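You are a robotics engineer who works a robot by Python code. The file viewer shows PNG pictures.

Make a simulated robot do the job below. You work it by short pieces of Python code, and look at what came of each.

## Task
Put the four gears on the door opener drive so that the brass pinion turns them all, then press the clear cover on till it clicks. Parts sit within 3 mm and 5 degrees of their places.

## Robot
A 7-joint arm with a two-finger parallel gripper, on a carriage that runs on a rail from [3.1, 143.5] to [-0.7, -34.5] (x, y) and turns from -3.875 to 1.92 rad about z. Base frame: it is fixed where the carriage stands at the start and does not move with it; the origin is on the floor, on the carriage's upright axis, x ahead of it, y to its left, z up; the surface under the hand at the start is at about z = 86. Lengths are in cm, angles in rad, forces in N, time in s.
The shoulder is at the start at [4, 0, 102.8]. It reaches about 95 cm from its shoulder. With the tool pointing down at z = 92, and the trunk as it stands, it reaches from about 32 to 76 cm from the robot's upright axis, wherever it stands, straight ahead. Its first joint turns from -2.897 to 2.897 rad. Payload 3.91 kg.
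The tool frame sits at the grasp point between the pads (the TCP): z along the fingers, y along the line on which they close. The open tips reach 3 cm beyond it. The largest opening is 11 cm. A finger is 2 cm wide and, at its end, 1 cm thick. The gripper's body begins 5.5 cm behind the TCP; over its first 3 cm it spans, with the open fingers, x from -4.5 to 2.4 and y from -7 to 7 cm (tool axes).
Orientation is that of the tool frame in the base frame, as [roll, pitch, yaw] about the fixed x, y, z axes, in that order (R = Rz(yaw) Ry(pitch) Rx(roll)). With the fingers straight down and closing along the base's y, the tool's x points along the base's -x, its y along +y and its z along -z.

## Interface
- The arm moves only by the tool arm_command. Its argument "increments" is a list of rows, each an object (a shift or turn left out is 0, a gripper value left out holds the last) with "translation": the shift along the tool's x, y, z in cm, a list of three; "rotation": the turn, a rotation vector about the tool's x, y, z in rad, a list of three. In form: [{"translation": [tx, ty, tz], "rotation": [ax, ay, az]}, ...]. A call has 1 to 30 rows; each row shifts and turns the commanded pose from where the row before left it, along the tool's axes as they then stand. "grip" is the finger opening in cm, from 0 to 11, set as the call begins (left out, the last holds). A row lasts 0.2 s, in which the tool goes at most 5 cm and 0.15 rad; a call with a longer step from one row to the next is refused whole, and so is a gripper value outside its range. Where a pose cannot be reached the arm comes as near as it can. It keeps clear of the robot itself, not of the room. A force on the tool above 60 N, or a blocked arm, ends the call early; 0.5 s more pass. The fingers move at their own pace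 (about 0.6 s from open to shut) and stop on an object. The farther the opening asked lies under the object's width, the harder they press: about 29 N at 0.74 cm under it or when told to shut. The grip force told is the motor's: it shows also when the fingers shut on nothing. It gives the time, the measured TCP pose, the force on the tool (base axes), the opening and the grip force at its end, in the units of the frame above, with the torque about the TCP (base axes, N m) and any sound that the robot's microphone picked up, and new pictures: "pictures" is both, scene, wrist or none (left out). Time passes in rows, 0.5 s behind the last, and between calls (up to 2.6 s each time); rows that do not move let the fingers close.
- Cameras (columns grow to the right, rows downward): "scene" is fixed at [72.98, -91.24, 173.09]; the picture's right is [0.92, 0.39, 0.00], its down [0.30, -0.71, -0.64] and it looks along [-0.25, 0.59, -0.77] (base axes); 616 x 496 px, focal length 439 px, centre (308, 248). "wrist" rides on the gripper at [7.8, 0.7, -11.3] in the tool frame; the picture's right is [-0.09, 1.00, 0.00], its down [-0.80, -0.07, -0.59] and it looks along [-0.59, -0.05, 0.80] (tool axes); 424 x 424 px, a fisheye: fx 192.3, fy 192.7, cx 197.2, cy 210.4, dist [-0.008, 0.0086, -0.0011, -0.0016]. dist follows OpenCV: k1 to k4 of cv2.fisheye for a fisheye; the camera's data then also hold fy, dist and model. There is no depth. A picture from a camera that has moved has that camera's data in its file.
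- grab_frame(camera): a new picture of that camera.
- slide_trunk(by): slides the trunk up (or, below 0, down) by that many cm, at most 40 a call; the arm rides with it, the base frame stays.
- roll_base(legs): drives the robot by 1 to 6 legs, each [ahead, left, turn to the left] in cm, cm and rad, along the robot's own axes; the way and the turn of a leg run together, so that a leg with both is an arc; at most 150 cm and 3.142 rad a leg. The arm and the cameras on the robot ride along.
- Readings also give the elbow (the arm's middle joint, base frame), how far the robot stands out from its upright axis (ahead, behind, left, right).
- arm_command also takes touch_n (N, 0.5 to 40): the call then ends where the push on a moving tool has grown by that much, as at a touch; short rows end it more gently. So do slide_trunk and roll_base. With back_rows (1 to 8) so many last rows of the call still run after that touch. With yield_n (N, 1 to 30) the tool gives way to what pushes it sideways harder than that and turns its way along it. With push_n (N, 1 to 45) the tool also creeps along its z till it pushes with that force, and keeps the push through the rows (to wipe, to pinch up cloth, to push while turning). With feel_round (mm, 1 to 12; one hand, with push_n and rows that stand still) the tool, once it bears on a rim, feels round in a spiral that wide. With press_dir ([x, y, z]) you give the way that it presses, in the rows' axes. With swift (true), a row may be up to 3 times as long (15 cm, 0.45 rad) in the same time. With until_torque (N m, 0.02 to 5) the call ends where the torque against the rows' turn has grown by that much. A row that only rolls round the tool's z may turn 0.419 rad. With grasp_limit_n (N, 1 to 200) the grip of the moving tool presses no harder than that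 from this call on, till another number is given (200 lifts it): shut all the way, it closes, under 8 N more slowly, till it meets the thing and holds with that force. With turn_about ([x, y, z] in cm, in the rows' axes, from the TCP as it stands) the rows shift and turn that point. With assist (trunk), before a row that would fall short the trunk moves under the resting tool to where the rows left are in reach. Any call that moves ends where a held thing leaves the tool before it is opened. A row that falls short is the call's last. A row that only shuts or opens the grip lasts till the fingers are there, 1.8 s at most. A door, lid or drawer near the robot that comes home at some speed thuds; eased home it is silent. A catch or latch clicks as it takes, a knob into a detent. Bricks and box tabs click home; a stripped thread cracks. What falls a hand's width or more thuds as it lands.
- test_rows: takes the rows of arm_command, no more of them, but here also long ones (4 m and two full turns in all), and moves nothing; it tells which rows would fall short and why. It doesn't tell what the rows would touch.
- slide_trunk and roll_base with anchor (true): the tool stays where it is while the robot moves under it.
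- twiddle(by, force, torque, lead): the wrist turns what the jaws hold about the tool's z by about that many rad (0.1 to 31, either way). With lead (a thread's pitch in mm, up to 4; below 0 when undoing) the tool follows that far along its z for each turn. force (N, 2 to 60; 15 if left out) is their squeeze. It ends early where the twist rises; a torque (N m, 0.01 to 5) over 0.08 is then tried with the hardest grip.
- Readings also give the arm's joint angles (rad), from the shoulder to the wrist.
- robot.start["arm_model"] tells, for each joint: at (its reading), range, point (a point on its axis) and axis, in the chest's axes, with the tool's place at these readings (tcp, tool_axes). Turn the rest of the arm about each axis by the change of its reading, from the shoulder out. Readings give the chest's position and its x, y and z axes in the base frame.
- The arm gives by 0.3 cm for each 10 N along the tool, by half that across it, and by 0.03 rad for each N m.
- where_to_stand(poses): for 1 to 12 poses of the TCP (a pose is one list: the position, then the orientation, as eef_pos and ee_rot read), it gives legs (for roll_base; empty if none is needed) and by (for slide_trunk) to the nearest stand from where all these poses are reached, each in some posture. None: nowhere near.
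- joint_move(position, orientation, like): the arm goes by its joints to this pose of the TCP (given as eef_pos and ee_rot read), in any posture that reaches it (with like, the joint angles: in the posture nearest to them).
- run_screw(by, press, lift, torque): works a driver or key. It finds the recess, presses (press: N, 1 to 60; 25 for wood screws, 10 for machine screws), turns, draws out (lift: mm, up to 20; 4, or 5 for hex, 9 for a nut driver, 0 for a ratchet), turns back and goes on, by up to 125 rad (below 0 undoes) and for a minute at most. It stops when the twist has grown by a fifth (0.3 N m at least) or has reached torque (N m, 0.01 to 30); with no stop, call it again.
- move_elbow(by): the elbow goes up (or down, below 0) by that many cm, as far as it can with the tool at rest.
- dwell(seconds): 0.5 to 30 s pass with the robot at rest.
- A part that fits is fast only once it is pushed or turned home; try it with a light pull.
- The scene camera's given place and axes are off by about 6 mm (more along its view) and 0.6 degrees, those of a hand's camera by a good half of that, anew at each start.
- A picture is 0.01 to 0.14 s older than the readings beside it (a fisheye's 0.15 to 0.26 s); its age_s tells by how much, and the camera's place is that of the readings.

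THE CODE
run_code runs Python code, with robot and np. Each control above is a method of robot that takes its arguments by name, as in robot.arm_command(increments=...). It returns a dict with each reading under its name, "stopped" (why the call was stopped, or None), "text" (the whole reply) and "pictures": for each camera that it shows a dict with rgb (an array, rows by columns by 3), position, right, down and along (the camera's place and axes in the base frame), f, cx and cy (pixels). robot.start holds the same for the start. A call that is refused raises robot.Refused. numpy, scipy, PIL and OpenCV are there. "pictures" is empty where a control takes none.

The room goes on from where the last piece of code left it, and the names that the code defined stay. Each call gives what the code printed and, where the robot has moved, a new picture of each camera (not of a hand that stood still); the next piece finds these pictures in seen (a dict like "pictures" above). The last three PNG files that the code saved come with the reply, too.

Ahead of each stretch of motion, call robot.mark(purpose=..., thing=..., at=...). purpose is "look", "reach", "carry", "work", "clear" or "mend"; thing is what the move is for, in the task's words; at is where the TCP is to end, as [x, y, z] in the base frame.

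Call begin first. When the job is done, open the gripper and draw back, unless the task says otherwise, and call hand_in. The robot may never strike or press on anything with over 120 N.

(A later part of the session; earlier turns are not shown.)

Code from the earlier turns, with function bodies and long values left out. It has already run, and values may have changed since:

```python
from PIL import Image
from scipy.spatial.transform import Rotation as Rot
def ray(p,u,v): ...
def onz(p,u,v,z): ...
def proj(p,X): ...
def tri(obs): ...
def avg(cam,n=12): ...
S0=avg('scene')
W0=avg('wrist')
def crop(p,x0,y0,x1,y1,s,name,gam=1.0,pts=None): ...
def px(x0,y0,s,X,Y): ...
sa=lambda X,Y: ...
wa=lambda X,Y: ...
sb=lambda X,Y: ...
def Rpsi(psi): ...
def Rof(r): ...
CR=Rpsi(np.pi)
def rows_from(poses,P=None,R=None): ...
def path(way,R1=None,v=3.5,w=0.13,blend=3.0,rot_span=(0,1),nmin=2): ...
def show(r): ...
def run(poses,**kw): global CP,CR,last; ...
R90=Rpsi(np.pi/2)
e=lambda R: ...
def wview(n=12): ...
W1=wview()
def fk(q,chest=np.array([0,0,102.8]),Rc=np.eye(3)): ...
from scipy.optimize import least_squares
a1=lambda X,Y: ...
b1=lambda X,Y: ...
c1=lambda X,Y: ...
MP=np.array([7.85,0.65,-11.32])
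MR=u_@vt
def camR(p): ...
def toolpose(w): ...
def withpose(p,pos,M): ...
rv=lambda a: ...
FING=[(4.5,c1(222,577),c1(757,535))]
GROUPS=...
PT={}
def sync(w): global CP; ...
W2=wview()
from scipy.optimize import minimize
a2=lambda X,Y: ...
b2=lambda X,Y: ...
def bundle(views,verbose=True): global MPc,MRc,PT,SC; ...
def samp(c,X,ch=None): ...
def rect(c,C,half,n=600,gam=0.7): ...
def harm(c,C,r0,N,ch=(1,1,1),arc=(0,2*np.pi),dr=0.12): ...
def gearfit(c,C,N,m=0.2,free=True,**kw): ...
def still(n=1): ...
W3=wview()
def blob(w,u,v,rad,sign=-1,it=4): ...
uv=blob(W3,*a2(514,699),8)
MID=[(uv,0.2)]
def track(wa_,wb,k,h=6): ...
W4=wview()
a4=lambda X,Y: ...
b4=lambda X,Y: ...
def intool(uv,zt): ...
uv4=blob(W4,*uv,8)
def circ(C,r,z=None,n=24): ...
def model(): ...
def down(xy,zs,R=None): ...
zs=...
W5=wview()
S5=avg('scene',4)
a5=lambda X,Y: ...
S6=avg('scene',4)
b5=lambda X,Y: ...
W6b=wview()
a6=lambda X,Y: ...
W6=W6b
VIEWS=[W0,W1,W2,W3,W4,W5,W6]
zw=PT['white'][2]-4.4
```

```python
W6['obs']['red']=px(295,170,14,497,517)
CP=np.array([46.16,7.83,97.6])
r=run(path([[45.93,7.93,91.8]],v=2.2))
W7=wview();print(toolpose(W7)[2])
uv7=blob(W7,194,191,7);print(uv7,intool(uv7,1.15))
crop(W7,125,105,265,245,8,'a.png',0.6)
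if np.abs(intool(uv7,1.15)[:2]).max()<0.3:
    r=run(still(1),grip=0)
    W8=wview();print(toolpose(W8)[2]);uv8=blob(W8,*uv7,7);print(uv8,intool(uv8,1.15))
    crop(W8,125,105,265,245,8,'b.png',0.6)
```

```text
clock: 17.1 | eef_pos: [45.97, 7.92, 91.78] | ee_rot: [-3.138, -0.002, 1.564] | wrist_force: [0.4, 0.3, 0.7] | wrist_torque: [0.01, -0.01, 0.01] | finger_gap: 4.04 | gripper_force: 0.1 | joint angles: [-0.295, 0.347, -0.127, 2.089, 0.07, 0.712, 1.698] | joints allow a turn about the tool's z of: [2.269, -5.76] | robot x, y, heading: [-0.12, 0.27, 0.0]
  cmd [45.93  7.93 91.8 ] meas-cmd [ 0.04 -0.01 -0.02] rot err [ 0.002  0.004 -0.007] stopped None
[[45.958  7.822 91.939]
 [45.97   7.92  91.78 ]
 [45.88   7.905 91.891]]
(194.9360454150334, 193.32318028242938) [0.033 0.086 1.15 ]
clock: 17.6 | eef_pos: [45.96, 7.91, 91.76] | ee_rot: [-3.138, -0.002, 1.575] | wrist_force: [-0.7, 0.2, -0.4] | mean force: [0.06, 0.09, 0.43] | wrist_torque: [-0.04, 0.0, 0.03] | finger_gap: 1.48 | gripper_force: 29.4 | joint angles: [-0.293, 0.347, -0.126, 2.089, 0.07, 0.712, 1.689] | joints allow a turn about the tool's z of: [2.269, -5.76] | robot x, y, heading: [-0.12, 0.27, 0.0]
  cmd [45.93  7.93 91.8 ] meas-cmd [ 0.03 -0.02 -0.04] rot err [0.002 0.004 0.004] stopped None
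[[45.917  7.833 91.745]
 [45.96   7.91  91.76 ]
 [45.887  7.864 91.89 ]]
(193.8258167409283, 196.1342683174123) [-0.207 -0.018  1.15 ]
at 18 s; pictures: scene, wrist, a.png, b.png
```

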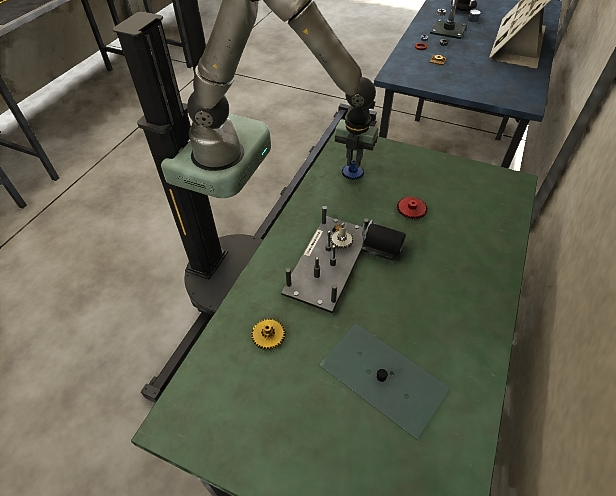

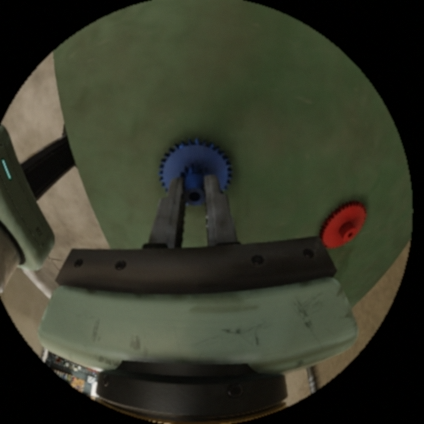

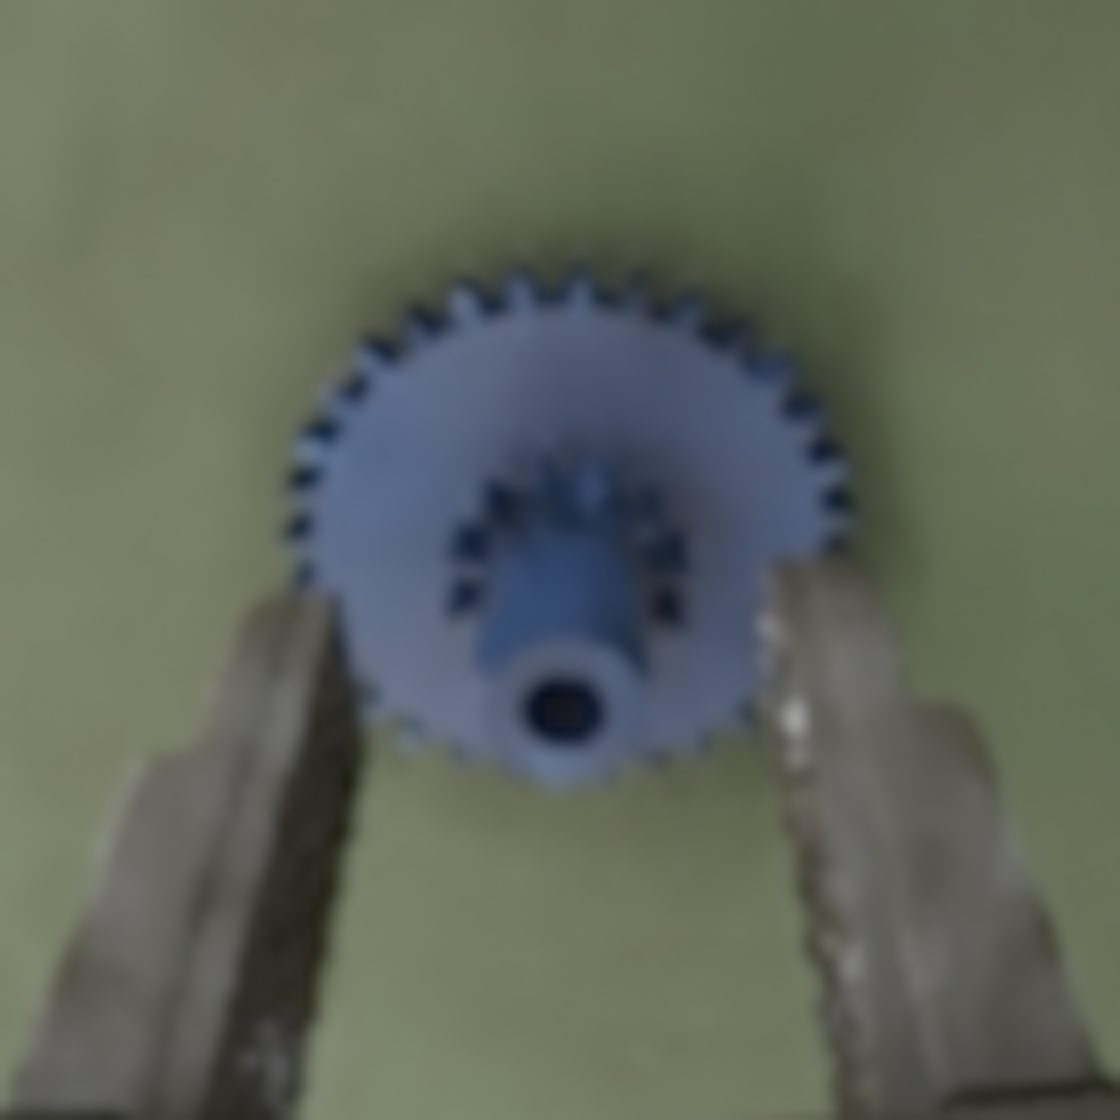

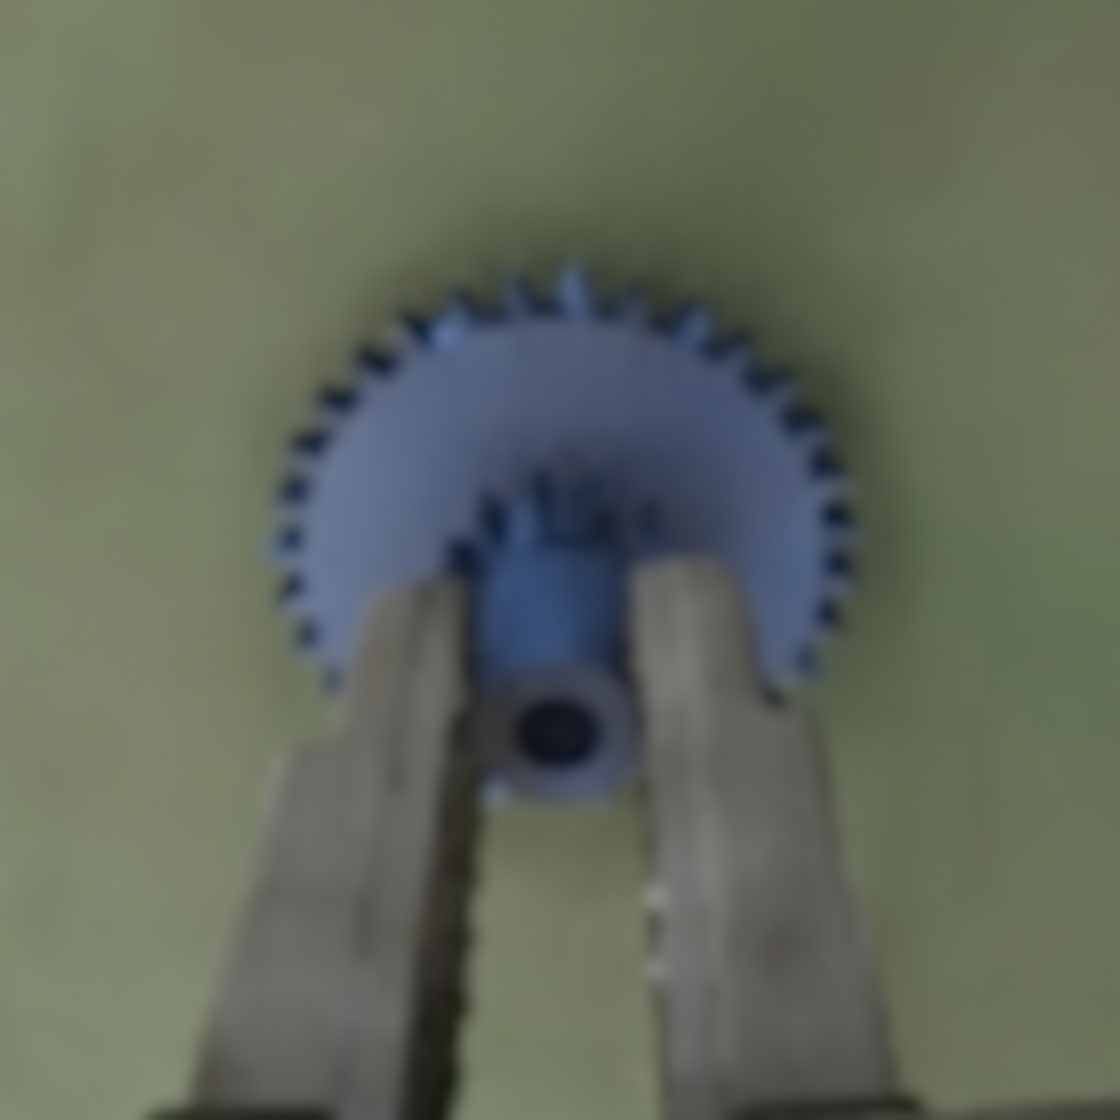

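```python
W7['obs']={'blue':uv7};W8['obs']={}
VIEWS=[W0,W1,W2,W3,W4,W5,W6,W7,W8];bundle(VIEWS,['white','blue','red'])
def toolcam(w,R=None):   # camera in a frame with the TCP at the origin, tool upright at psi=90
    R=R90 if R is None else R
    return withpose(w,R@MPc,R@MRc)
def rimfit(c,C,N,ch,arc=(-10,190),rr=None):
    # teeth phase and centre with z free
    f=lambda d:-abs(harm(c,C+d,N*0.1 if rr is None else rr,N,ch=ch,arc=np.radians(arc),dr=0.15))
    d=minimize(f,[0,0,0],method='Nelder-Mead',options={'initial_simplex':[[0,0,0],[.05,0,0],[0,.05,0],[0,0.05,.1]]}).x
    h=harm(c,C+d,N*0.1,N,ch=ch,arc=np.radians(arc));return C+d,np.degrees(np.angle(h)/N),abs(h)
def edgefit(c,C,N,ch,arc,r0):
    # mean radial edge over each tooth pitch -> circle
    out=[]
    for a in np.arange(arc[0],arc[1],360/N/2):
        th=np.radians(a+np.linspace(-180/N,180/N,12,endpoint=False));rr=np.linspace(r0-0.6,r0+0.6,61)
        X=np.stack(np.broadcast_arrays(C[0]+rr[:,None]*np.cos(th),C[1]+rr[:,None]*np.sin(th),C[2]),-1)
        v=samp(c,X,ch).mean(1);v=(v-v[-5:].mean())/(v[:5].mean()-v[-5:].mean());i=np.argmax(v<0.7)
        r_=np.interp(0.7,[v[i],v[i-1]],[rr[i],rr[i-1]]);out.append((np.radians(a),r_))
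    o=np.array(out);A=np.c_[np.cos(o[:,0]),np.sin(o[:,0]),np.ones(len(o))];s=np.linalg.lstsq(A,o[:,1],rcond=None)[0]
    return np.r_[C[:2]+s[:2],s[2],np.std(A@s-o[:,1])]
for w,N,ch,u in[(W2,28,(1,0,1),W2['obs']['white']),(W3,28,(1,0,1),uv),(W7,32,(0,-1,1),uv7),(W8,32,(0,-1,1),uv8)]:
    c=toolcam(w);print(N,'edge',edgefit(c,np.array([0,0,-4.45]),N,ch,(0,181),N*0.1),'teeth',gearfit(c,np.array([0,0,-4.45]),N,ch=(0,0,1),arc=np.radians([-10,190])),'top',onz(c,*u,-0.08 if N==28 else -1.15))
```

```text
0 rms 0.18 {'pC': (-0.2, 0.5), 'pin': (0.2, 0.7)}
1 rms 0.38 {'lab1': (0.6, 0.3), 'lab2': (-0.1, -0.8), 'lab3': (-0.9, -0.6), 'lab4': (-0.6, 0.3)}
2 rms 0.21 {'bC': (-0.5, -0.2), 'lab1': (0.2, -0.5)}
3 rms 0.15 {}
4 rms 0.18 {}
5 rms 0.22 {'bC': (0.5, 0.2)}
6 rms 0.23 {'lab1': (0.5, -0.5)}
7 rms 0.11 {}
8 rms 0.07 {}
fing [ 0.1   -0.213 -0.253  0.173]
scene [-1.499 -0.023  0.356 -0.002 -0.005 -0.013] 
mount [-0.297  0.235  0.295  0.002 -0.007 -0.006  0.571  2.988  0.176] 
 sd [0.092 0.045 0.24  0.002 0.002 0.002 0.142 0.098 0.057]
blue [45.981  7.87  90.567] [0.048 0.093 0.256]
red [65.952 -0.397 88.69 ] [0.09  0.108 0.261]
white [ 39.156 -28.159  91.757] [0.042 0.066 0.251]
28 edge [0.1   0.148 2.496 0.031] teeth (array([ 0.051,  0.087, -4.45 ]), 3.56, 11.0) top [ 0.07   0.102 -0.08 ]
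28 edge [0.082 0.097 2.533 0.08 ] teeth (array([-0.004,  0.031, -4.45 ]), 5.05, 11.0) top [-0.012  0.01  -0.08 ]
32 edge [0.084 0.135 2.961 0.043] teeth (array([ 0.114, -0.021, -4.45 ]), 4.36, 4.5) top [ 0.087  0.05  -1.15 ]
32 edge [ 0.018 -0.033  3.046  0.05 ] teeth (array([ 0.013, -0.172, -4.45 ]), 3.98, 6.0) top [-0.017 -0.191 -1.15 ]
at 18 s; pictures: none, as the robot has not moved
```

```python
CP=CP-np.array([0.12,0.25,0.05])
robot.mark(purpose='carry',thing='blue gear',at=[49.81,-23.77,94.1])
r=run(path([[CP[0],CP[1],101.8],[49.81,-23.77,100.2]],Rpsi(np.radians(92.3)),blend=5,v=4.0,rot_span=(0.2,1)))
W9=wview();print(toolpose(W9)[2])
uv9=blob(W9,*uv8,7);c=toolcam(W9);print(uv9,'edge',edgefit(c,np.array([0,0,-4.45]),32,(0,-1,1),(0,181),3.2),'top',onz(c,*uv9,-1.15))
crop(W9,120,70,270,240,7,'a.png',0.6)
S9=avg('scene',4);crop(S9,290,185,370,265,12,'c.png',0.7)
```

```text
clock: 20.4 | eef_pos: [49.53, -23.59, 100.4] | ee_rot: [-3.139, -0.003, 1.608] | wrist_force: [0.1, 0.2, -0.7] | wrist_torque: [-0.03, -0.03, 0.0] | finger_gap: 1.48 | gripper_force: 28.9 | joint angles: [0.23, 0.428, -0.323, 1.702, 0.154, 1.04, 0.93] | joints allow a turn about the tool's z of: [2.793, -4.887] | robot x, y, heading: [-0.12, 0.27, 0.0]
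  cmd [ 49.81 -23.77 100.2 ] meas-cmd [-0.28  0.18  0.2 ] rot err [ 0.003  0.003 -0.003] stopped None
[[ 49.607 -23.704 100.214]
 [ 49.53  -23.59  100.4  ]
 [ 49.588 -23.666 100.263]]
(193.9384361119719, 196.19719037289534) edge [ 0.03  -0.032  3.01   0.077] top [-0.009 -0.197 -1.15 ]
at 20 s; pictures: scene, wrist, a.png, c.png
```

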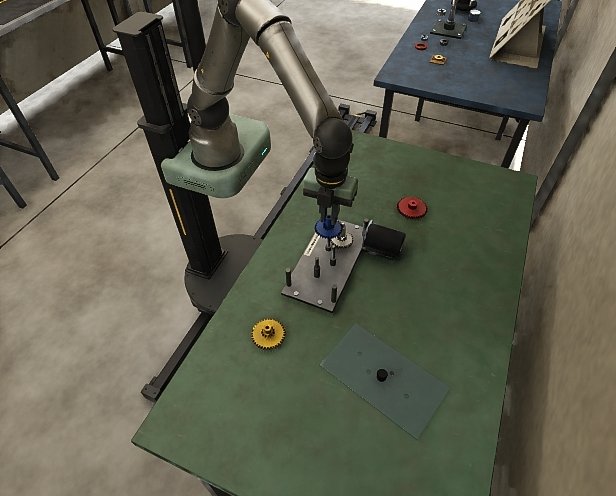

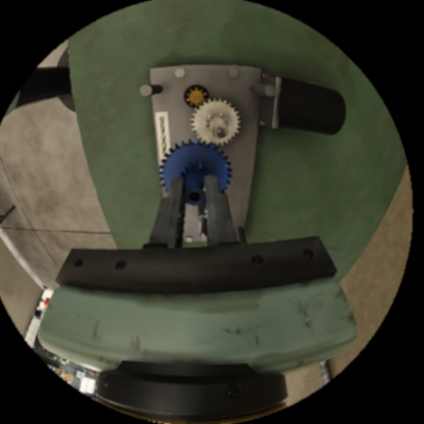

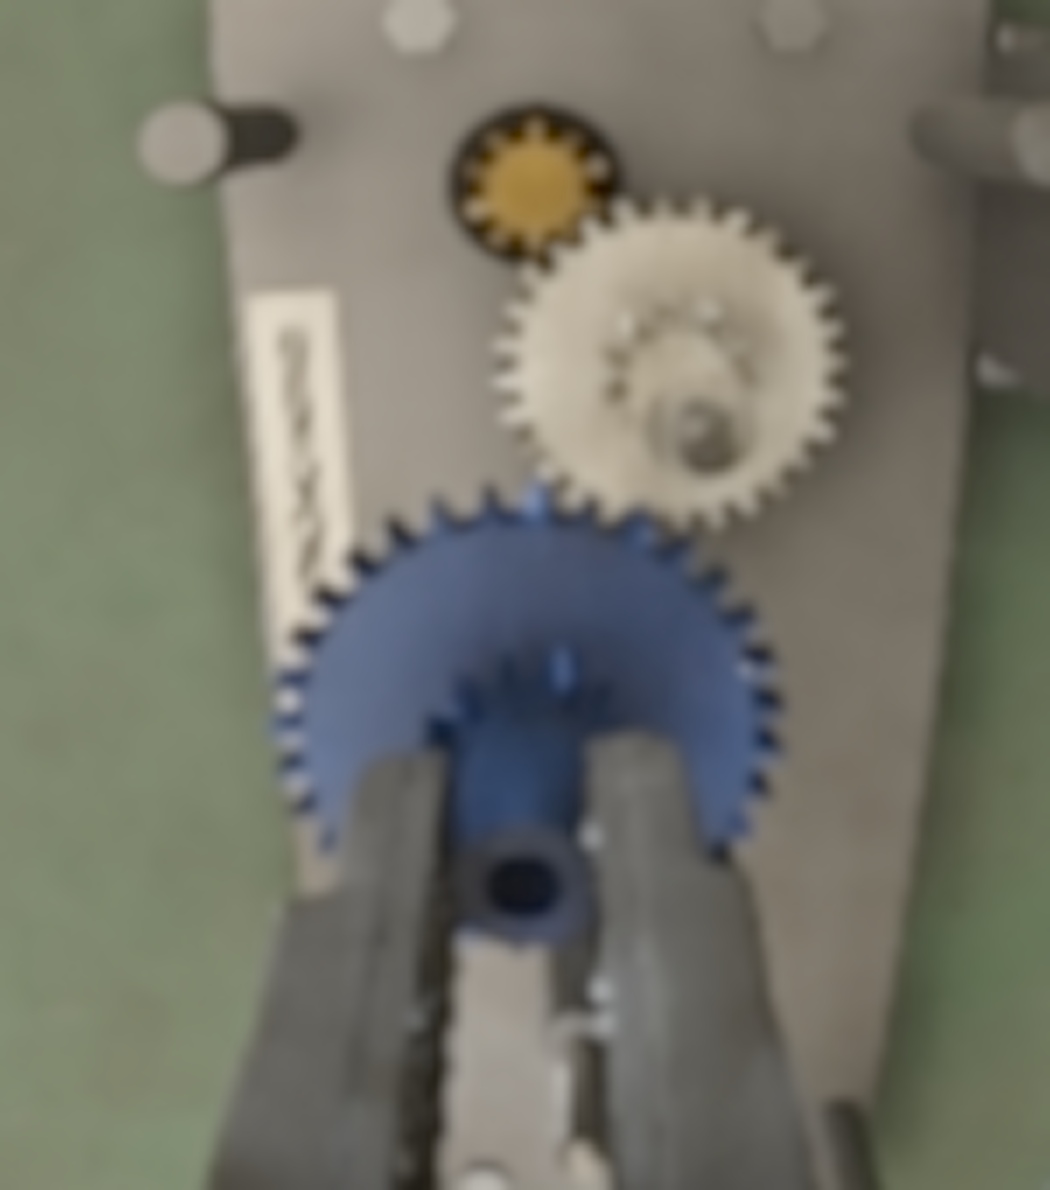

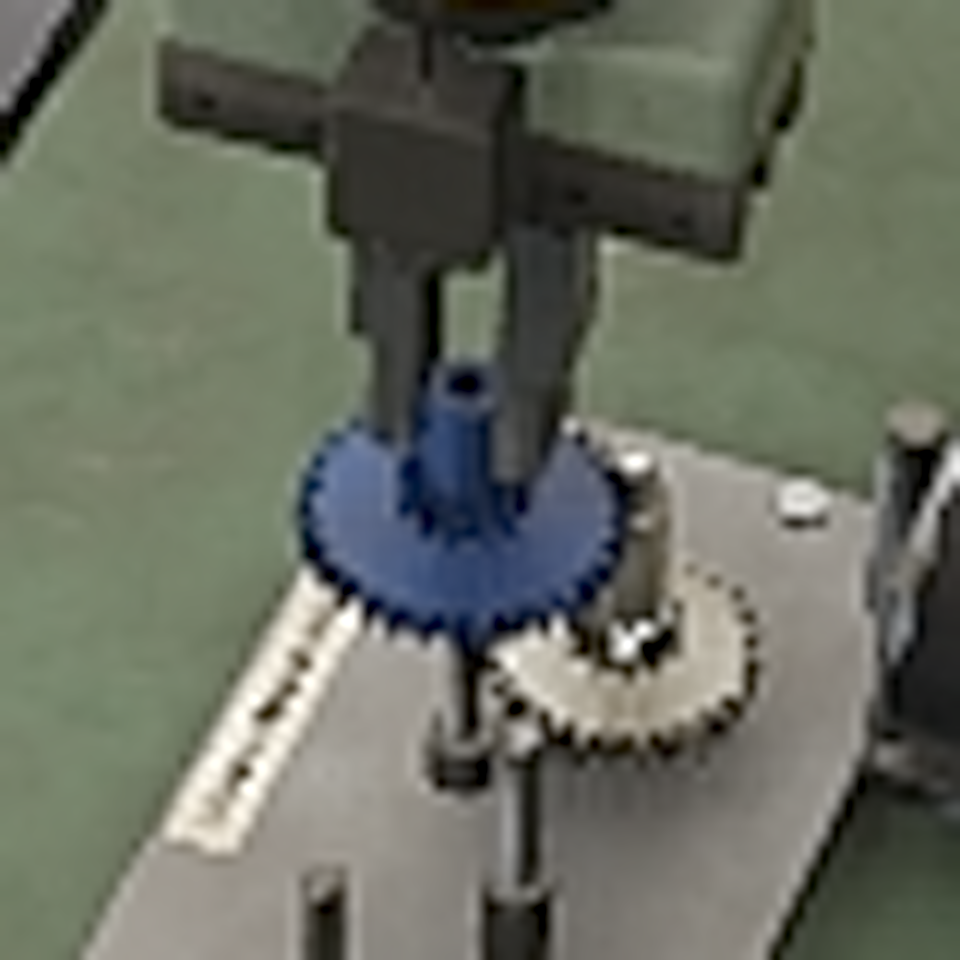

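```python
a9=lambda X,Y:px(120,70,7,X,Y)
W9['obs']={'pC':a9(181,143),'bC':a9(418,21),'bD':a9(793,20),'pin':a9(535,187),'lab4':a9(245,293),'lab3':a9(334,290),'s1':a9(711,441)}
W5['obs']['s1']=a5(551,851)
VIEWS=[W0,W1,W2,W3,W4,W5,W6,W7,W9];bundle(VIEWS,['s1','s2','s3','s4','pin','white','lab1','pC'])
P9,R9=W9['cal']['tool'];print(W5['cal']['tool'][0],P9,Rot.from_matrix(R9@CR.T).as_rotvec())
c=W9['cal'];cw=gearfit(c,np.array([52.09,-20.09,88.8]),28,ch=(1,1,1));print('white',cw,'pinion',gearfit(c,PT['pin'],10,ch=(1,0,-1)))
for N in(10,11,12): print(N,gearfit(c,np.r_[cw[0][:2],89.5],N,free=False,arc=np.radians([-10,220])))
print('blue',gearfit(c,P9+[0,0,-4.15],32,ch=(-1,0,1),arc=np.radians([-10,190])),gearfit(c,P9+[0,0,-4.5],32,ch=(-1,0,1),arc=np.radians([-10,190])))
print('scene hub',onz(SC,*px(290,185,12,466,381),P9[2]-0.85),tri([(SC,*px(290,185,12,466,381)),(c,*uv9)]))
print('scene hub white',tri([(SC,*px(305,180,12,461,293)),(W4['cal'],*uv4)]),W4['cal']['tool'][0])
Image.fromarray(np.hstack([rect(c,np.r_[cw[0][:2],89.5],2,500),rect(c,P9+[0,0,-4.15],4,500,0.5)])).save('a.png')
```

```text
0 rms 0.18 {'pC': (-0.2, 0.5), 'pin': (0.1, 0.7)}
1 rms 0.39 {'s2': (-0.5, 0.1), 'lab1': (0.6, 0.3), 'lab2': (-0.0, -0.8), 'lab3': (-1.0, -0.6), 'lab4': (-0.6, 0.3)}
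2 rms 0.23 {'bC': (-0.7, -0.2), 'lab1': (0.1, -0.5), 'c2': (-0.5, 0.0)}
3 rms 0.16 {}
4 rms 0.20 {'lab1': (-0.3, 0.5)}
5 rms 0.21 {'cC': (-0.3, -0.5)}
6 rms 0.22 {'lab1': (0.5, -0.5)}
7 rms 0.12 {}
8 rms 0.06 {}
9 rms 0.24 {'lab3': (0.1, -0.5)}
fing [ 0.093 -0.168 -0.272  0.138]
scene [-1.336 -0.079  0.297 -0.001 -0.003 -0.013] 
mount [-0.282  0.238  0.287  0.001 -0.007 -0.005  0.582  2.988  0.178] 
 sd [0.09  0.044 0.238 0.002 0.002 0.002 0.141 0.098 0.057]
lab1 [ 44.648 -27.75   87.588] [0.039 0.064 0.25 ]
pC [ 45.506 -15.681  93.193] [0.043 0.074 0.244]
pin [ 50.005 -16.948  88.77 ] [0.041 0.069 0.246]
s1 [ 52.1   -20.093  94.164] [0.04  0.072 0.243]
s2 [ 49.761 -23.81   94.181] [0.049 0.069 0.243]
s3 [ 52.396 -27.806  94.178] [0.057 0.066 0.243]
s4 [ 50.047 -32.51   94.171] [0.057 0.067 0.243]
white [ 39.154 -28.155  91.762] [0.042 0.066 0.25 ]
[ 52.093 -20.114  93.196] [ 49.595 -23.465 100.271] [ 0.003  0.001 -0.004]
white (array([ 52.082, -20.113,  88.8  ]), 2.16, 26.8) pinion (array([ 49.965, -16.97 ,  88.77 ]), 15.68, 2.6)
10 (array([ 52.082, -20.113,  89.5  ]), -4.53, 12.2)
11 (array([ 52.082, -20.113,  89.5  ]), 10.46, 3.3)
12 (array([ 52.082, -20.113,  89.5  ]), 2.09, 2.3)
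blue (array([ 49.609, -23.349,  96.121]), 5.22, 3.2) (array([ 49.598, -23.503,  95.771]), 5.21, 3.8)
scene hub [ 49.556 -23.922  99.421] (array([ 49.532, -23.657,  99.132]), [0.06, 0.06])
scene hub white (array([ 51.813, -20.037, 100.677]), [0.1, 0.1]) [ 51.925 -20.023 100.752]
at 20 s; pictures: a.png
```

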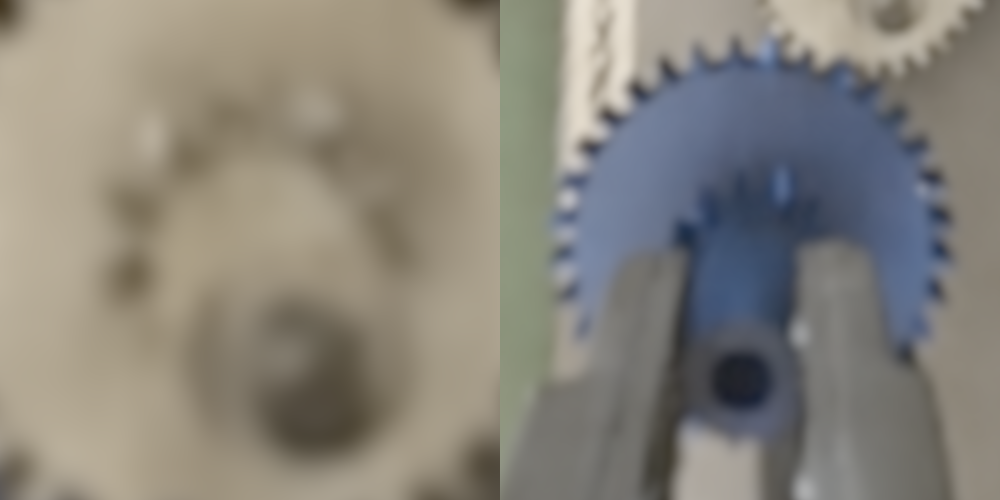

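```python
print([robot.grab_frame(camera='wrist')['pictures']['wrist']['age_s'] for _ in range(5)],W9['sd'])
last=robot.dwell(seconds=0.5);show(last)
W10=wview();print(toolpose(W10)[2])
W10['obs']={k:track(W9,W10,k) for k in W9['obs']}
print({k:np.round(np.subtract(W10['obs'][k],W9['obs'][k]),2).tolist() for k in W9['obs']})
S10=avg('scene',4);crop(S10,290,185,370,265,12,'c.png',0.7)
print(blob(S9,*px(290,185,12,466,381),2.8),blob(S10,*px(290,185,12,466,381),2.8),px(290,185,12,466,381))
```

```text
[0.196, 0.196, 0.196, 0.196, 0.196] 2.933490623404654
clock: 20.9 | eef_pos: [49.53, -23.58, 100.38] | ee_rot: [-3.139, -0.001, 1.608] | wrist_force: [0.1, 0.0, 1.2] | mean force: [-0.11, -0.18, -0.28] | wrist_torque: [0.0, -0.03, 0.03] | finger_gap: 1.48 | gripper_force: 29.4 | joint angles: [0.229, 0.428, -0.323, 1.702, 0.152, 1.038, 0.932] | robot x, y, heading: [-0.12, 0.27, 0.0]
[[ 49.608 -23.704 100.217]
 [ 49.53  -23.58  100.38 ]
 [ 49.626 -23.673 100.263]]
{'pC': [-0.71, -2.54], 'bC': [-0.44, -1.94], 'bD': [-0.54, -1.22], 'pin': [-0.58, -2.32], 'lab4': [-0.69, -1.83], 'lab3': [-0.68, -2.0], 's1': [0.17, -2.07]}
(328.35784032165424, 216.5473865594486) (328.3256191197144, 216.5205472044987) (328.375, 216.29166666666666)
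at 21 s; pictures: scene, wrist, c.png
```

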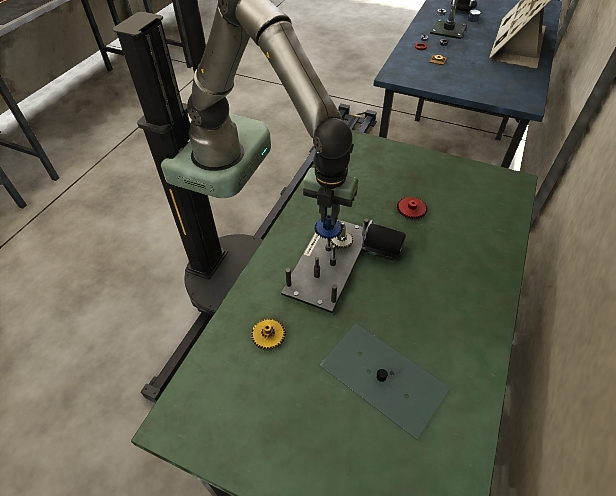

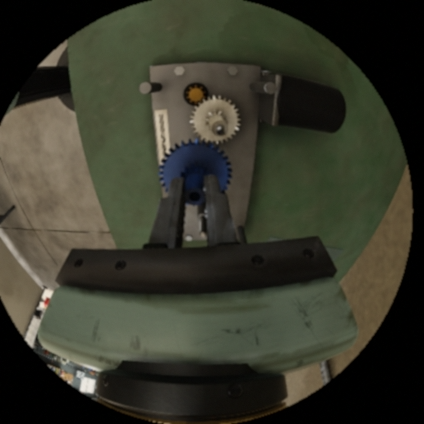

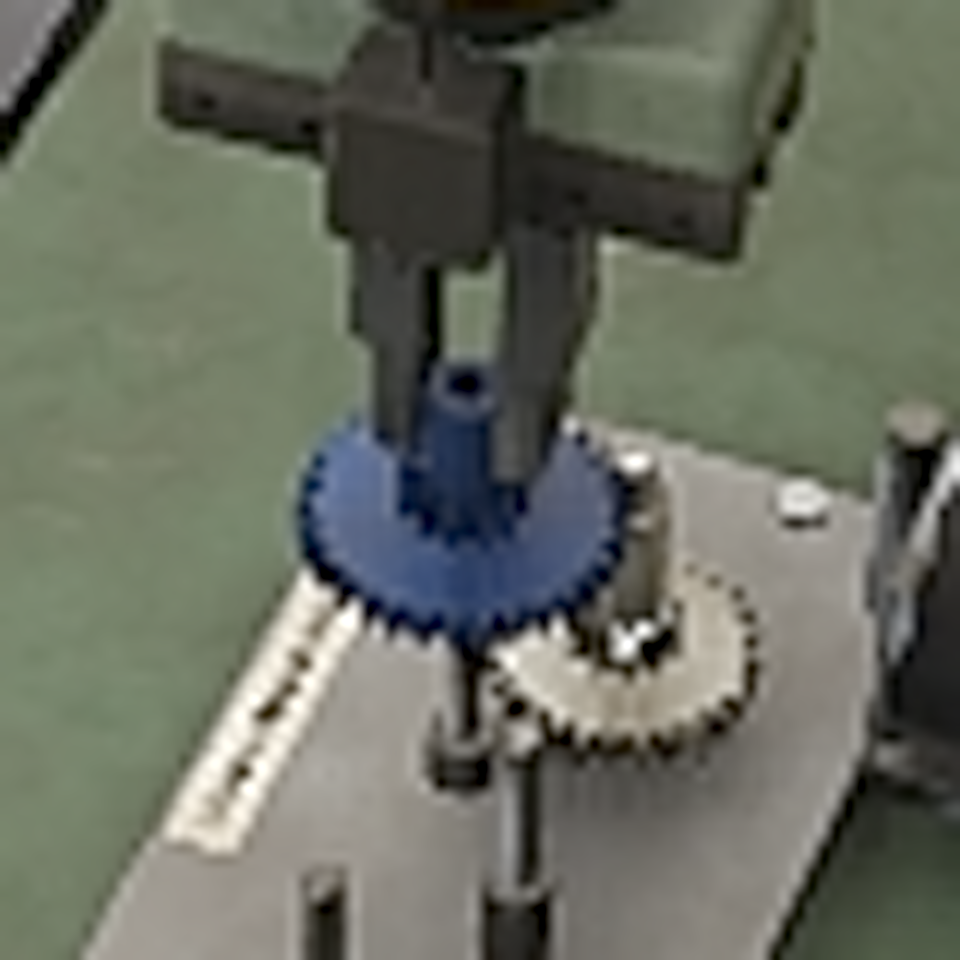

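```python
for w in(W1,W2,W4,W6,W7,W9): w['stale']=True
HELD=[]   # (view, scene uv, wrist uv): one point seen by both cameras
def bundle(views,verbose=True):
    global SC,MPc,MRc,PT
    allv=[S0]+views
    ing=[k for g,_ in GROUPS for k in g]
    names=sorted({k for v in allv for k in v['obs'] if sum(k in u['obs'] for u in allv)>1 or k in ing})
    X0=[]
    for k in names:
        ob=[(v,*v['obs'][k]) for v in allv if k in v['obs']]
        X0.append(PT[k] if k in PT else tri(ob)[0] if len(ob)>1 else onz(*ob[0],87))
    tp=[toolpose(w) for w in views];nv=len(views)
    def cams(x):
        sc=withpose(S0,S0['position']+x[:3],rv(x[3:6])@camR(S0));mp=MP+x[6:9];mr=rv(x[9:12])@MR;cs=[sc]
        for i,w in enumerate(views):
            d=x[15+6*i:21+6*i];R=rv(d[3:])@tp[i][1];c=withpose(w,tp[i][0]+d[:3]+R@mp,R@mr);c['tool']=(tp[i][0]+d[:3],R);cs.append(c)
        return cs,mp,mr
    def res(x,rep=False):
        cs,mp,mr=cams(x);P=dict(zip(names,x[15+6*nv:].reshape(-1,3)))
        out=[x[:3]/0.6,x[3:6]/0.008,x[6:9]/0.25,x[9:12]/0.005,[(x[12]-0.6)/0.3,(x[13]-3)/0.1,(x[14]-0.1)/0.1]]
        for i in range(nv):
            d=x[15+6*i:21+6*i];k=5 if views[i].get('stale') else 1;out+=[d[:3]/0.045/k,d[3:]/0.0013/k]
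        for j,c in enumerate(cs):
            ks=[k for k in c['obs'] if k in P]
            if not ks: continue
            er=proj(c,np.array([P[k] for k in ks]))-np.array([c['obs'][k] for k in ks])
            if rep: print(j,'rms %.2f'%np.sqrt((er**2).mean()),{k:tuple(np.round(q,1).tolist()) for k,q in zip(ks,er) if np.abs(q).max()>0.55},x[9+6*j:15+6*j] if j else '')
            out.append((er/np.array([0.6 if k[:3]=='lab' or k=='cC' else 0.3 for k in ks])[:,None]).ravel())
        tc=withpose(W0,mp,mr)
        for g,l,r_ in FING:
            er=proj(tc,np.array([[x[12],-g/2-x[14],x[13]],[x[12],g/2+x[14],x[13]]]))-np.array([l,r_]);out.append(er.ravel()/0.8)
        for uv,zt in MID:
            o,d=ray(tc,*uv);out.append([(o+d*(zt-o[2])/d[2])[1]/0.03])
        for g,s in GROUPS:
            z=np.array([P[k][2] for k in g if k in P]);out.append((z-z.mean())/s)
        for a,b,dd in DIST: out.append([(np.linalg.norm((P[a]-P[b])[:2])-dd)/0.03])
        return np.concatenate(out)
    x0=np.r_[np.zeros(12),0.6,3,0.1,np.zeros(6*nv),np.ravel(X0)]
    so=least_squares(res,x0,loss='soft_l1',f_scale=2,x_scale='jac');x=so.x
    sd=np.sqrt(np.diag(np.linalg.pinv(so.jac.T@so.jac)))
    cs,MPc,MRc=cams(x);SC=cs[0]
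    for w,c in zip(views,cs[1:]): c.pop('cal',None);w['cal']=c
    PT=dict(zip(names,x[15+6*nv:].reshape(-1,3)))
    if verbose:
        res(x,True);print('scene',x[:6],'\nmount',x[6:15],'\n sd',sd[6:15])
        for k,s in zip(names,sd[15+6*nv:].reshape(-1,3)):
            if verbose is True or k in verbose: print(k,PT[k],s)
DIST=[]
uv10=blob(W10,*uv9,7);W10['obs']['bh']=uv10;S0['obs']['bh']=(328.35,216.45)
W8['obs']['red']=blob(W8,349,232,2.5);print(W8['obs'])
MID=[(uv,0.1),(uv10,1.1)]
VIEWS=[W0,W1,W2,W3,W4,W5,W6,W7,W9,W10];bundle(VIEWS,['s1','s2','s3','s4','pin','white','lab1','pC','blue','bh','c1'])
P10,R10=W10['cal']['tool'];print(W3['cal']['tool'][0],W5['cal']['tool'][0],P10)
c=W10['cal'];cw=gearfit(c,np.array([52.09,-20.09,PT['pin'][2]]),28,ch=(1,1,1));print('white',cw,'pinion',gearfit(c,PT['pin'],10,ch=(1,0,-1)))
for N in(10,11): print(N,gearfit(c,np.r_[cw[0][:2],89.5],N,free=False,arc=np.radians([-10,220])),gearfit(W1['cal'],np.r_[PT['white'][:2],88.1],N,free=False,arc=np.radians([-45,210])),gearfit(W2['cal'],np.r_[PT['white'][:2],88.1],N,free=False,arc=np.radians([-45,210])))
print('blue',gearfit(c,P10+[0,0,-4.5],32,ch=(-1,0,1),arc=np.radians([-10,190])))
Image.fromarray(np.hstack([rect(c,np.r_[cw[0][:2],89.5],2,500),rect(c,P10+[0,0,-4.4],4,500,0.5)])).save('a.png')
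```

```text
{'red': (349.6669303797469, 234.62816455696202)}
0 rms 0.16 {'pin': (0.1, 0.6)} 
1 rms 0.39 {'lab1': (0.6, 0.2), 'lab2': (-0.0, -0.9), 'lab3': (-0.9, -0.8)} [ 0.013 -0.01   0.02  -0.    -0.001  0.   ]
2 rms 0.25 {'bC': (-0.7, -0.1), 'lab1': (0.2, -0.6)} [ 0.007 -0.002  0.162 -0.002  0.004 -0.001]
3 rms 0.18 {} [-0.095 -0.047  0.099  0.     0.002  0.001]
4 rms 0.25 {'lab1': (-0.4, 0.7)} [-0.009  0.022 -0.015 -0.     0.     0.001]
5 rms 0.22 {} [ 0.001  0.104 -0.012 -0.001  0.001  0.001]
6 rms 0.28 {'lab1': (0.7, -0.7)} [-0.014 -0.037 -0.005 -0.     0.    -0.   ]
7 rms 0.02 {} [-0.007 -0.16   0.003 -0.001  0.001 -0.001]
8 rms 0.01 {} [-0.069 -0.082  0.055 -0.     0.    -0.   ]
9 rms 0.19 {} [-0.005  0.214 -0.041  0.003 -0.001 -0.003]
10 rms 0.31 {'bD': (0.0, -0.8), 's1': (-0.6, -0.0)} [ 0.021  0.023 -0.013  0.    -0.001 -0.   ]
scene [-0.776 -0.096  0.501 -0.002  0.001 -0.011] 
mount [-0.154  0.237  0.25   0.002 -0.011 -0.007  0.618  2.99   0.187] 
 sd [0.105 0.044 0.234 0.002 0.003 0.003 0.145 0.098 0.057]
bh [ 49.604 -23.692  99.244] [0.045 0.091 0.245]
blue [45.953  7.865 90.724] [0.106 0.154 0.273]
c1 [ 62.906 -41.176  86.943] [0.109 0.106 0.269]
lab1 [ 44.643 -27.716  87.642] [0.05  0.077 0.253]
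pC [ 45.491 -15.582  93.258] [0.049 0.083 0.244]
pin [ 49.977 -16.862  88.808] [0.046 0.077 0.247]
s1 [ 52.108 -19.998  94.219] [0.043 0.081 0.243]
s2 [ 49.785 -23.722  94.227] [0.051 0.077 0.243]
s3 [ 52.451 -27.737  94.226] [0.06  0.074 0.243]
s4 [ 50.109 -32.487  94.224] [0.063 0.074 0.243]
white [ 39.136 -28.129  91.837] [0.05  0.075 0.251]
[ 39.031 -28.178  91.878] [ 52.076 -20.089  93.213] [ 49.609 -23.629 100.274]
white (array([ 52.069, -19.973,  88.808]), 2.41, 28.6) pinion (array([ 49.932, -16.86 ,  88.808]), 15.78, 2.0)
10 (array([ 52.069, -19.973,  89.5  ]), -8.52, 11.6) (array([ 39.136, -28.129,  88.1  ]), -4.37, 4.6) (array([ 39.136, -28.129,  88.1  ]), -6.6, 14.3)
11 (array([ 52.069, -19.973,  89.5  ]), 1.88, 8.8) (array([ 39.136, -28.129,  88.1  ]), 12.45, 16.1) (array([ 39.136, -28.129,  88.1  ]), 10.33, 11.7)
blue (array([ 49.625, -23.627,  95.774]), 5.47, 3.7)
at 21 s; pictures: a.png
```

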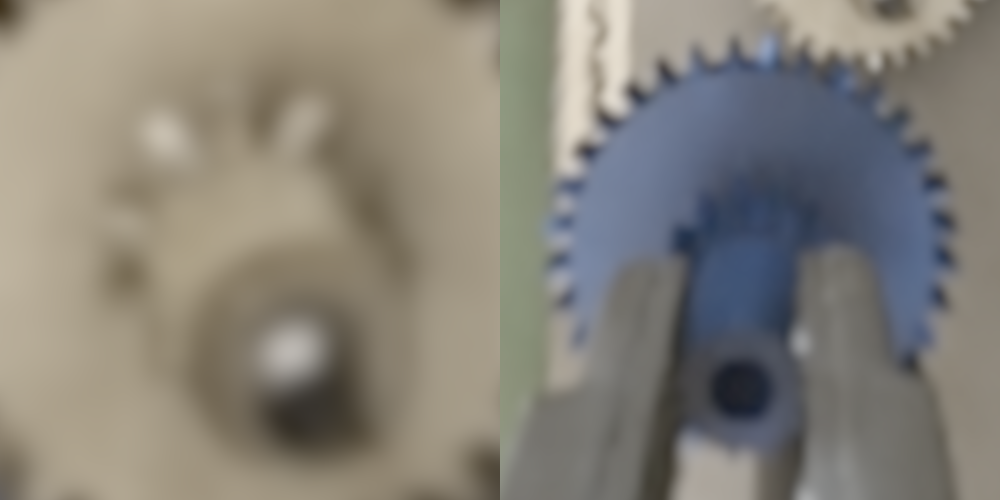

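```python
from scipy.ndimage import gaussian_filter
def rays(c,U,V):
    if c.get('model')=='fisheye':
        x=(U-c['cx'])/c['f'];y=(V-c['cy'])/c['fy'];rd=np.hypot(x,y)+1e-9;th=rd.copy();k=c['dist']
        for _ in range(8): th=rd/(1+k[0]*th**2+k[1]*th**4+k[2]*th**6+k[3]*th**8)
        d=np.stack([np.sin(th)*x/rd,np.sin(th)*y/rd,np.cos(th)],-1)
    else: d=np.stack([(U-c['cx'])/c['f'],(V-c['cy'])/c['f'],np.ones_like(U)],-1)
    return d@camR(c).T
def ingear(r,a,N,ph,m=0.2):
    da=np.abs((a-ph+np.pi/N)%(2*np.pi/N)-np.pi/N)*r;rp=N*m/2
    return (r<rp-1.25*m)|((r<rp+m)&(da<np.minimum(0.65*m-(r-rp)*0.36,0.8*m)))
def pinfit(c,top,zw,zt,N,m=0.2,ss=3,phs=None):
    u0,v0=np.round(proj(c,[top[0],top[1],zt])).astype(int);h=24
    g=(np.arange((2*h+1)*ss)+.5)/ss-.5-h;U,V=np.meshgrid(u0+g,v0+g);D=rays(c,U,V);o=c['position']
    def pol(z):
        X=o+D*((z-o[2])/D[...,2])[...,None];return np.hypot(X[...,0]-top[0],X[...,1]-top[1]),np.arctan2(X[...,1]-top[1],X[...,0]-top[0])
    dn=lambda A:gaussian_filter(A.astype(float),ss*0.95)[ss//2::ss,ss//2::ss]
    hub=np.any([pol(z)[0]<0.8 for z in np.linspace(zt,top[2],20)],0)
    L=[pol(z) for z in np.linspace(zt,zw,8)];r0,a0=L[0]
    M=(dn(hub)<0.15)&(dn(L[3][0]<1.9)>.5);I=c['flt'][v0-h:v0+h+1,u0-h:u0+h+1].mean(2)
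    x=dn(r0*np.cos(a0));y=dn(r0*np.sin(a0));rr=np.hypot(x,y)+1e-6;cs,sn=x/rr,y/rr
    base=[np.ones_like(x),x,y,rr,cs,sn,cs*cs,cs*sn];out=[]
    for ph in (np.linspace(0,2*np.pi/N,18,endpoint=False) if phs is None else phs):
        ins=[ingear(r,a,N,ph,m) for r,a in L];side=dn(np.any(ins[1:],0)&~ins[0]&~hub);tp=dn(ins[0])
        A=np.stack([b[M] for b in base+[side,side*cs,side*cs*cs,tp]],1);s=np.linalg.lstsq(A,I[M],rcond=None)[0]
        out.append((np.std(A@s-I[M])+(100 if s[8]+s[10]>0 else 0),np.degrees(ph)))
    return tuple(np.round(min(out),2).tolist())
zw=PT['white'][2]-4.4
for nm,w in(('white',W1),('white',W2),('blue',W6),('blue',W7)):
    for N in(10,11,12,13): print(nm,N,[pinfit(w['cal'],PT[nm],zw,zw+dz,N) for dz in(0.6,0.8,1.0,1.2)])
```

```text
white 10 [(6.37, 26.0), (6.35, 26.0), (6.72, 26.0), (6.96, 24.0)]
white 11 [(6.02, 30.91), (6.06, 0.0), (5.98, 3.64), (6.11, 0.0)]
white 12 [(7.84, 5.0), (7.28, 5.0), (7.13, 5.0), (7.76, 3.33)]
white 13 [(8.89, 13.85), (8.9, 13.85), (9.0, 9.23), (9.31, 7.69)]
white 10 [(11.97, 30.0), (11.58, 28.0), (12.31, 28.0), (13.11, 20.0)]
white 11 [(13.24, 25.45), (13.23, 25.45), (12.5, 1.82), (12.17, 0.0)]
white 12 [(13.64, 23.33), (13.94, 25.0), (14.48, 26.67), (15.17, 26.67)]
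white 13 [(14.88, 0.0), (15.24, 3.08), (15.5, 4.62), (15.86, 3.08)]
blue 10 [(5.04, 16.0), (5.17, 12.0), (5.03, 10.0), (4.98, 8.0)]
blue 11 [(4.24, 0.0), (4.46, 30.91), (4.61, 27.27), (4.78, 23.64)]
blue 12 [(4.02, 10.0), (3.91, 8.33), (3.84, 8.33), (4.11, 6.67)]
blue 13 [(4.96, 24.62), (5.32, 23.08), (5.5, 18.46), (5.7, 15.38)]
blue 10 [(4.8, 20.0), (4.9, 18.0), (4.88, 12.0), (5.01, 8.0)]
blue 11 [(4.29, 0.0), (4.1, 30.91), (4.08, 27.27), (4.22, 23.64)]
blue 12 [(4.66, 13.33), (4.44, 10.0), (4.3, 8.33), (4.64, 6.67)]
blue 13 [(5.07, 1.54), (5.31, 1.54), (5.53, 4.62), (5.84, 4.62)]
at 21 s; pictures: none, as the robot has not moved
```

```python
CP=P10.copy()
zs=[99.9,99.65,99.4,99.15,98.9,98.5]+list(np.arange(98.0,95.9,-0.5))+[95.65,95.4,95.15,94.9,94.65,94.45,94.25,94.1,93.95,93.85]
r=run(down((P10[0]+0.19,P10[1]-0.07),zs,Rpsi(np.radians(93.8))),touch_n=7)
W11=wview();print(toolpose(W11)[2])
crop(W11,125,95,265,235,8,'a.png',0.7)
S11=avg('scene',4);crop(S11,290,195,370,275,12,'c.png',0.7)
```

```text
clock: 25.6 | eef_pos: [49.9, -23.75, 94.35] | ee_rot: [-3.138, -0.002, 1.639] | wrist_force: [-3.8, 1.9, 0.8] | wrist_torque: [0.01, 0.07, 0.03] | finger_gap: 1.48 | gripper_force: 29.5 | joint angles: [0.248, 0.511, -0.298, 1.756, 0.183, 0.906, 0.88] | joints allow a turn about the tool's z of: [2.793, -4.887] | robot x, y, heading: [-0.12, 0.27, 0.0] | stopped in row 21: the force on the tool changed by as much as was asked; the commanded pose now lies on the row's line, as far along as the tool got
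  cmd [ 49.799 -23.699  93.85 ] meas-cmd [ 0.101 -0.051  0.5  ] rot err [0.002 0.004 0.002] stopped stopped in row 21: the force on the tool changed by as much as was asked; the commanded pose now lies on the row's line, as far along as the tool got
[[ 50.017 -23.698  94.228]
 [ 49.9   -23.75   94.35 ]
 [ 49.898 -23.675  94.265]]
at 26 s; pictures: scene, wrist, a.png, c.png
```

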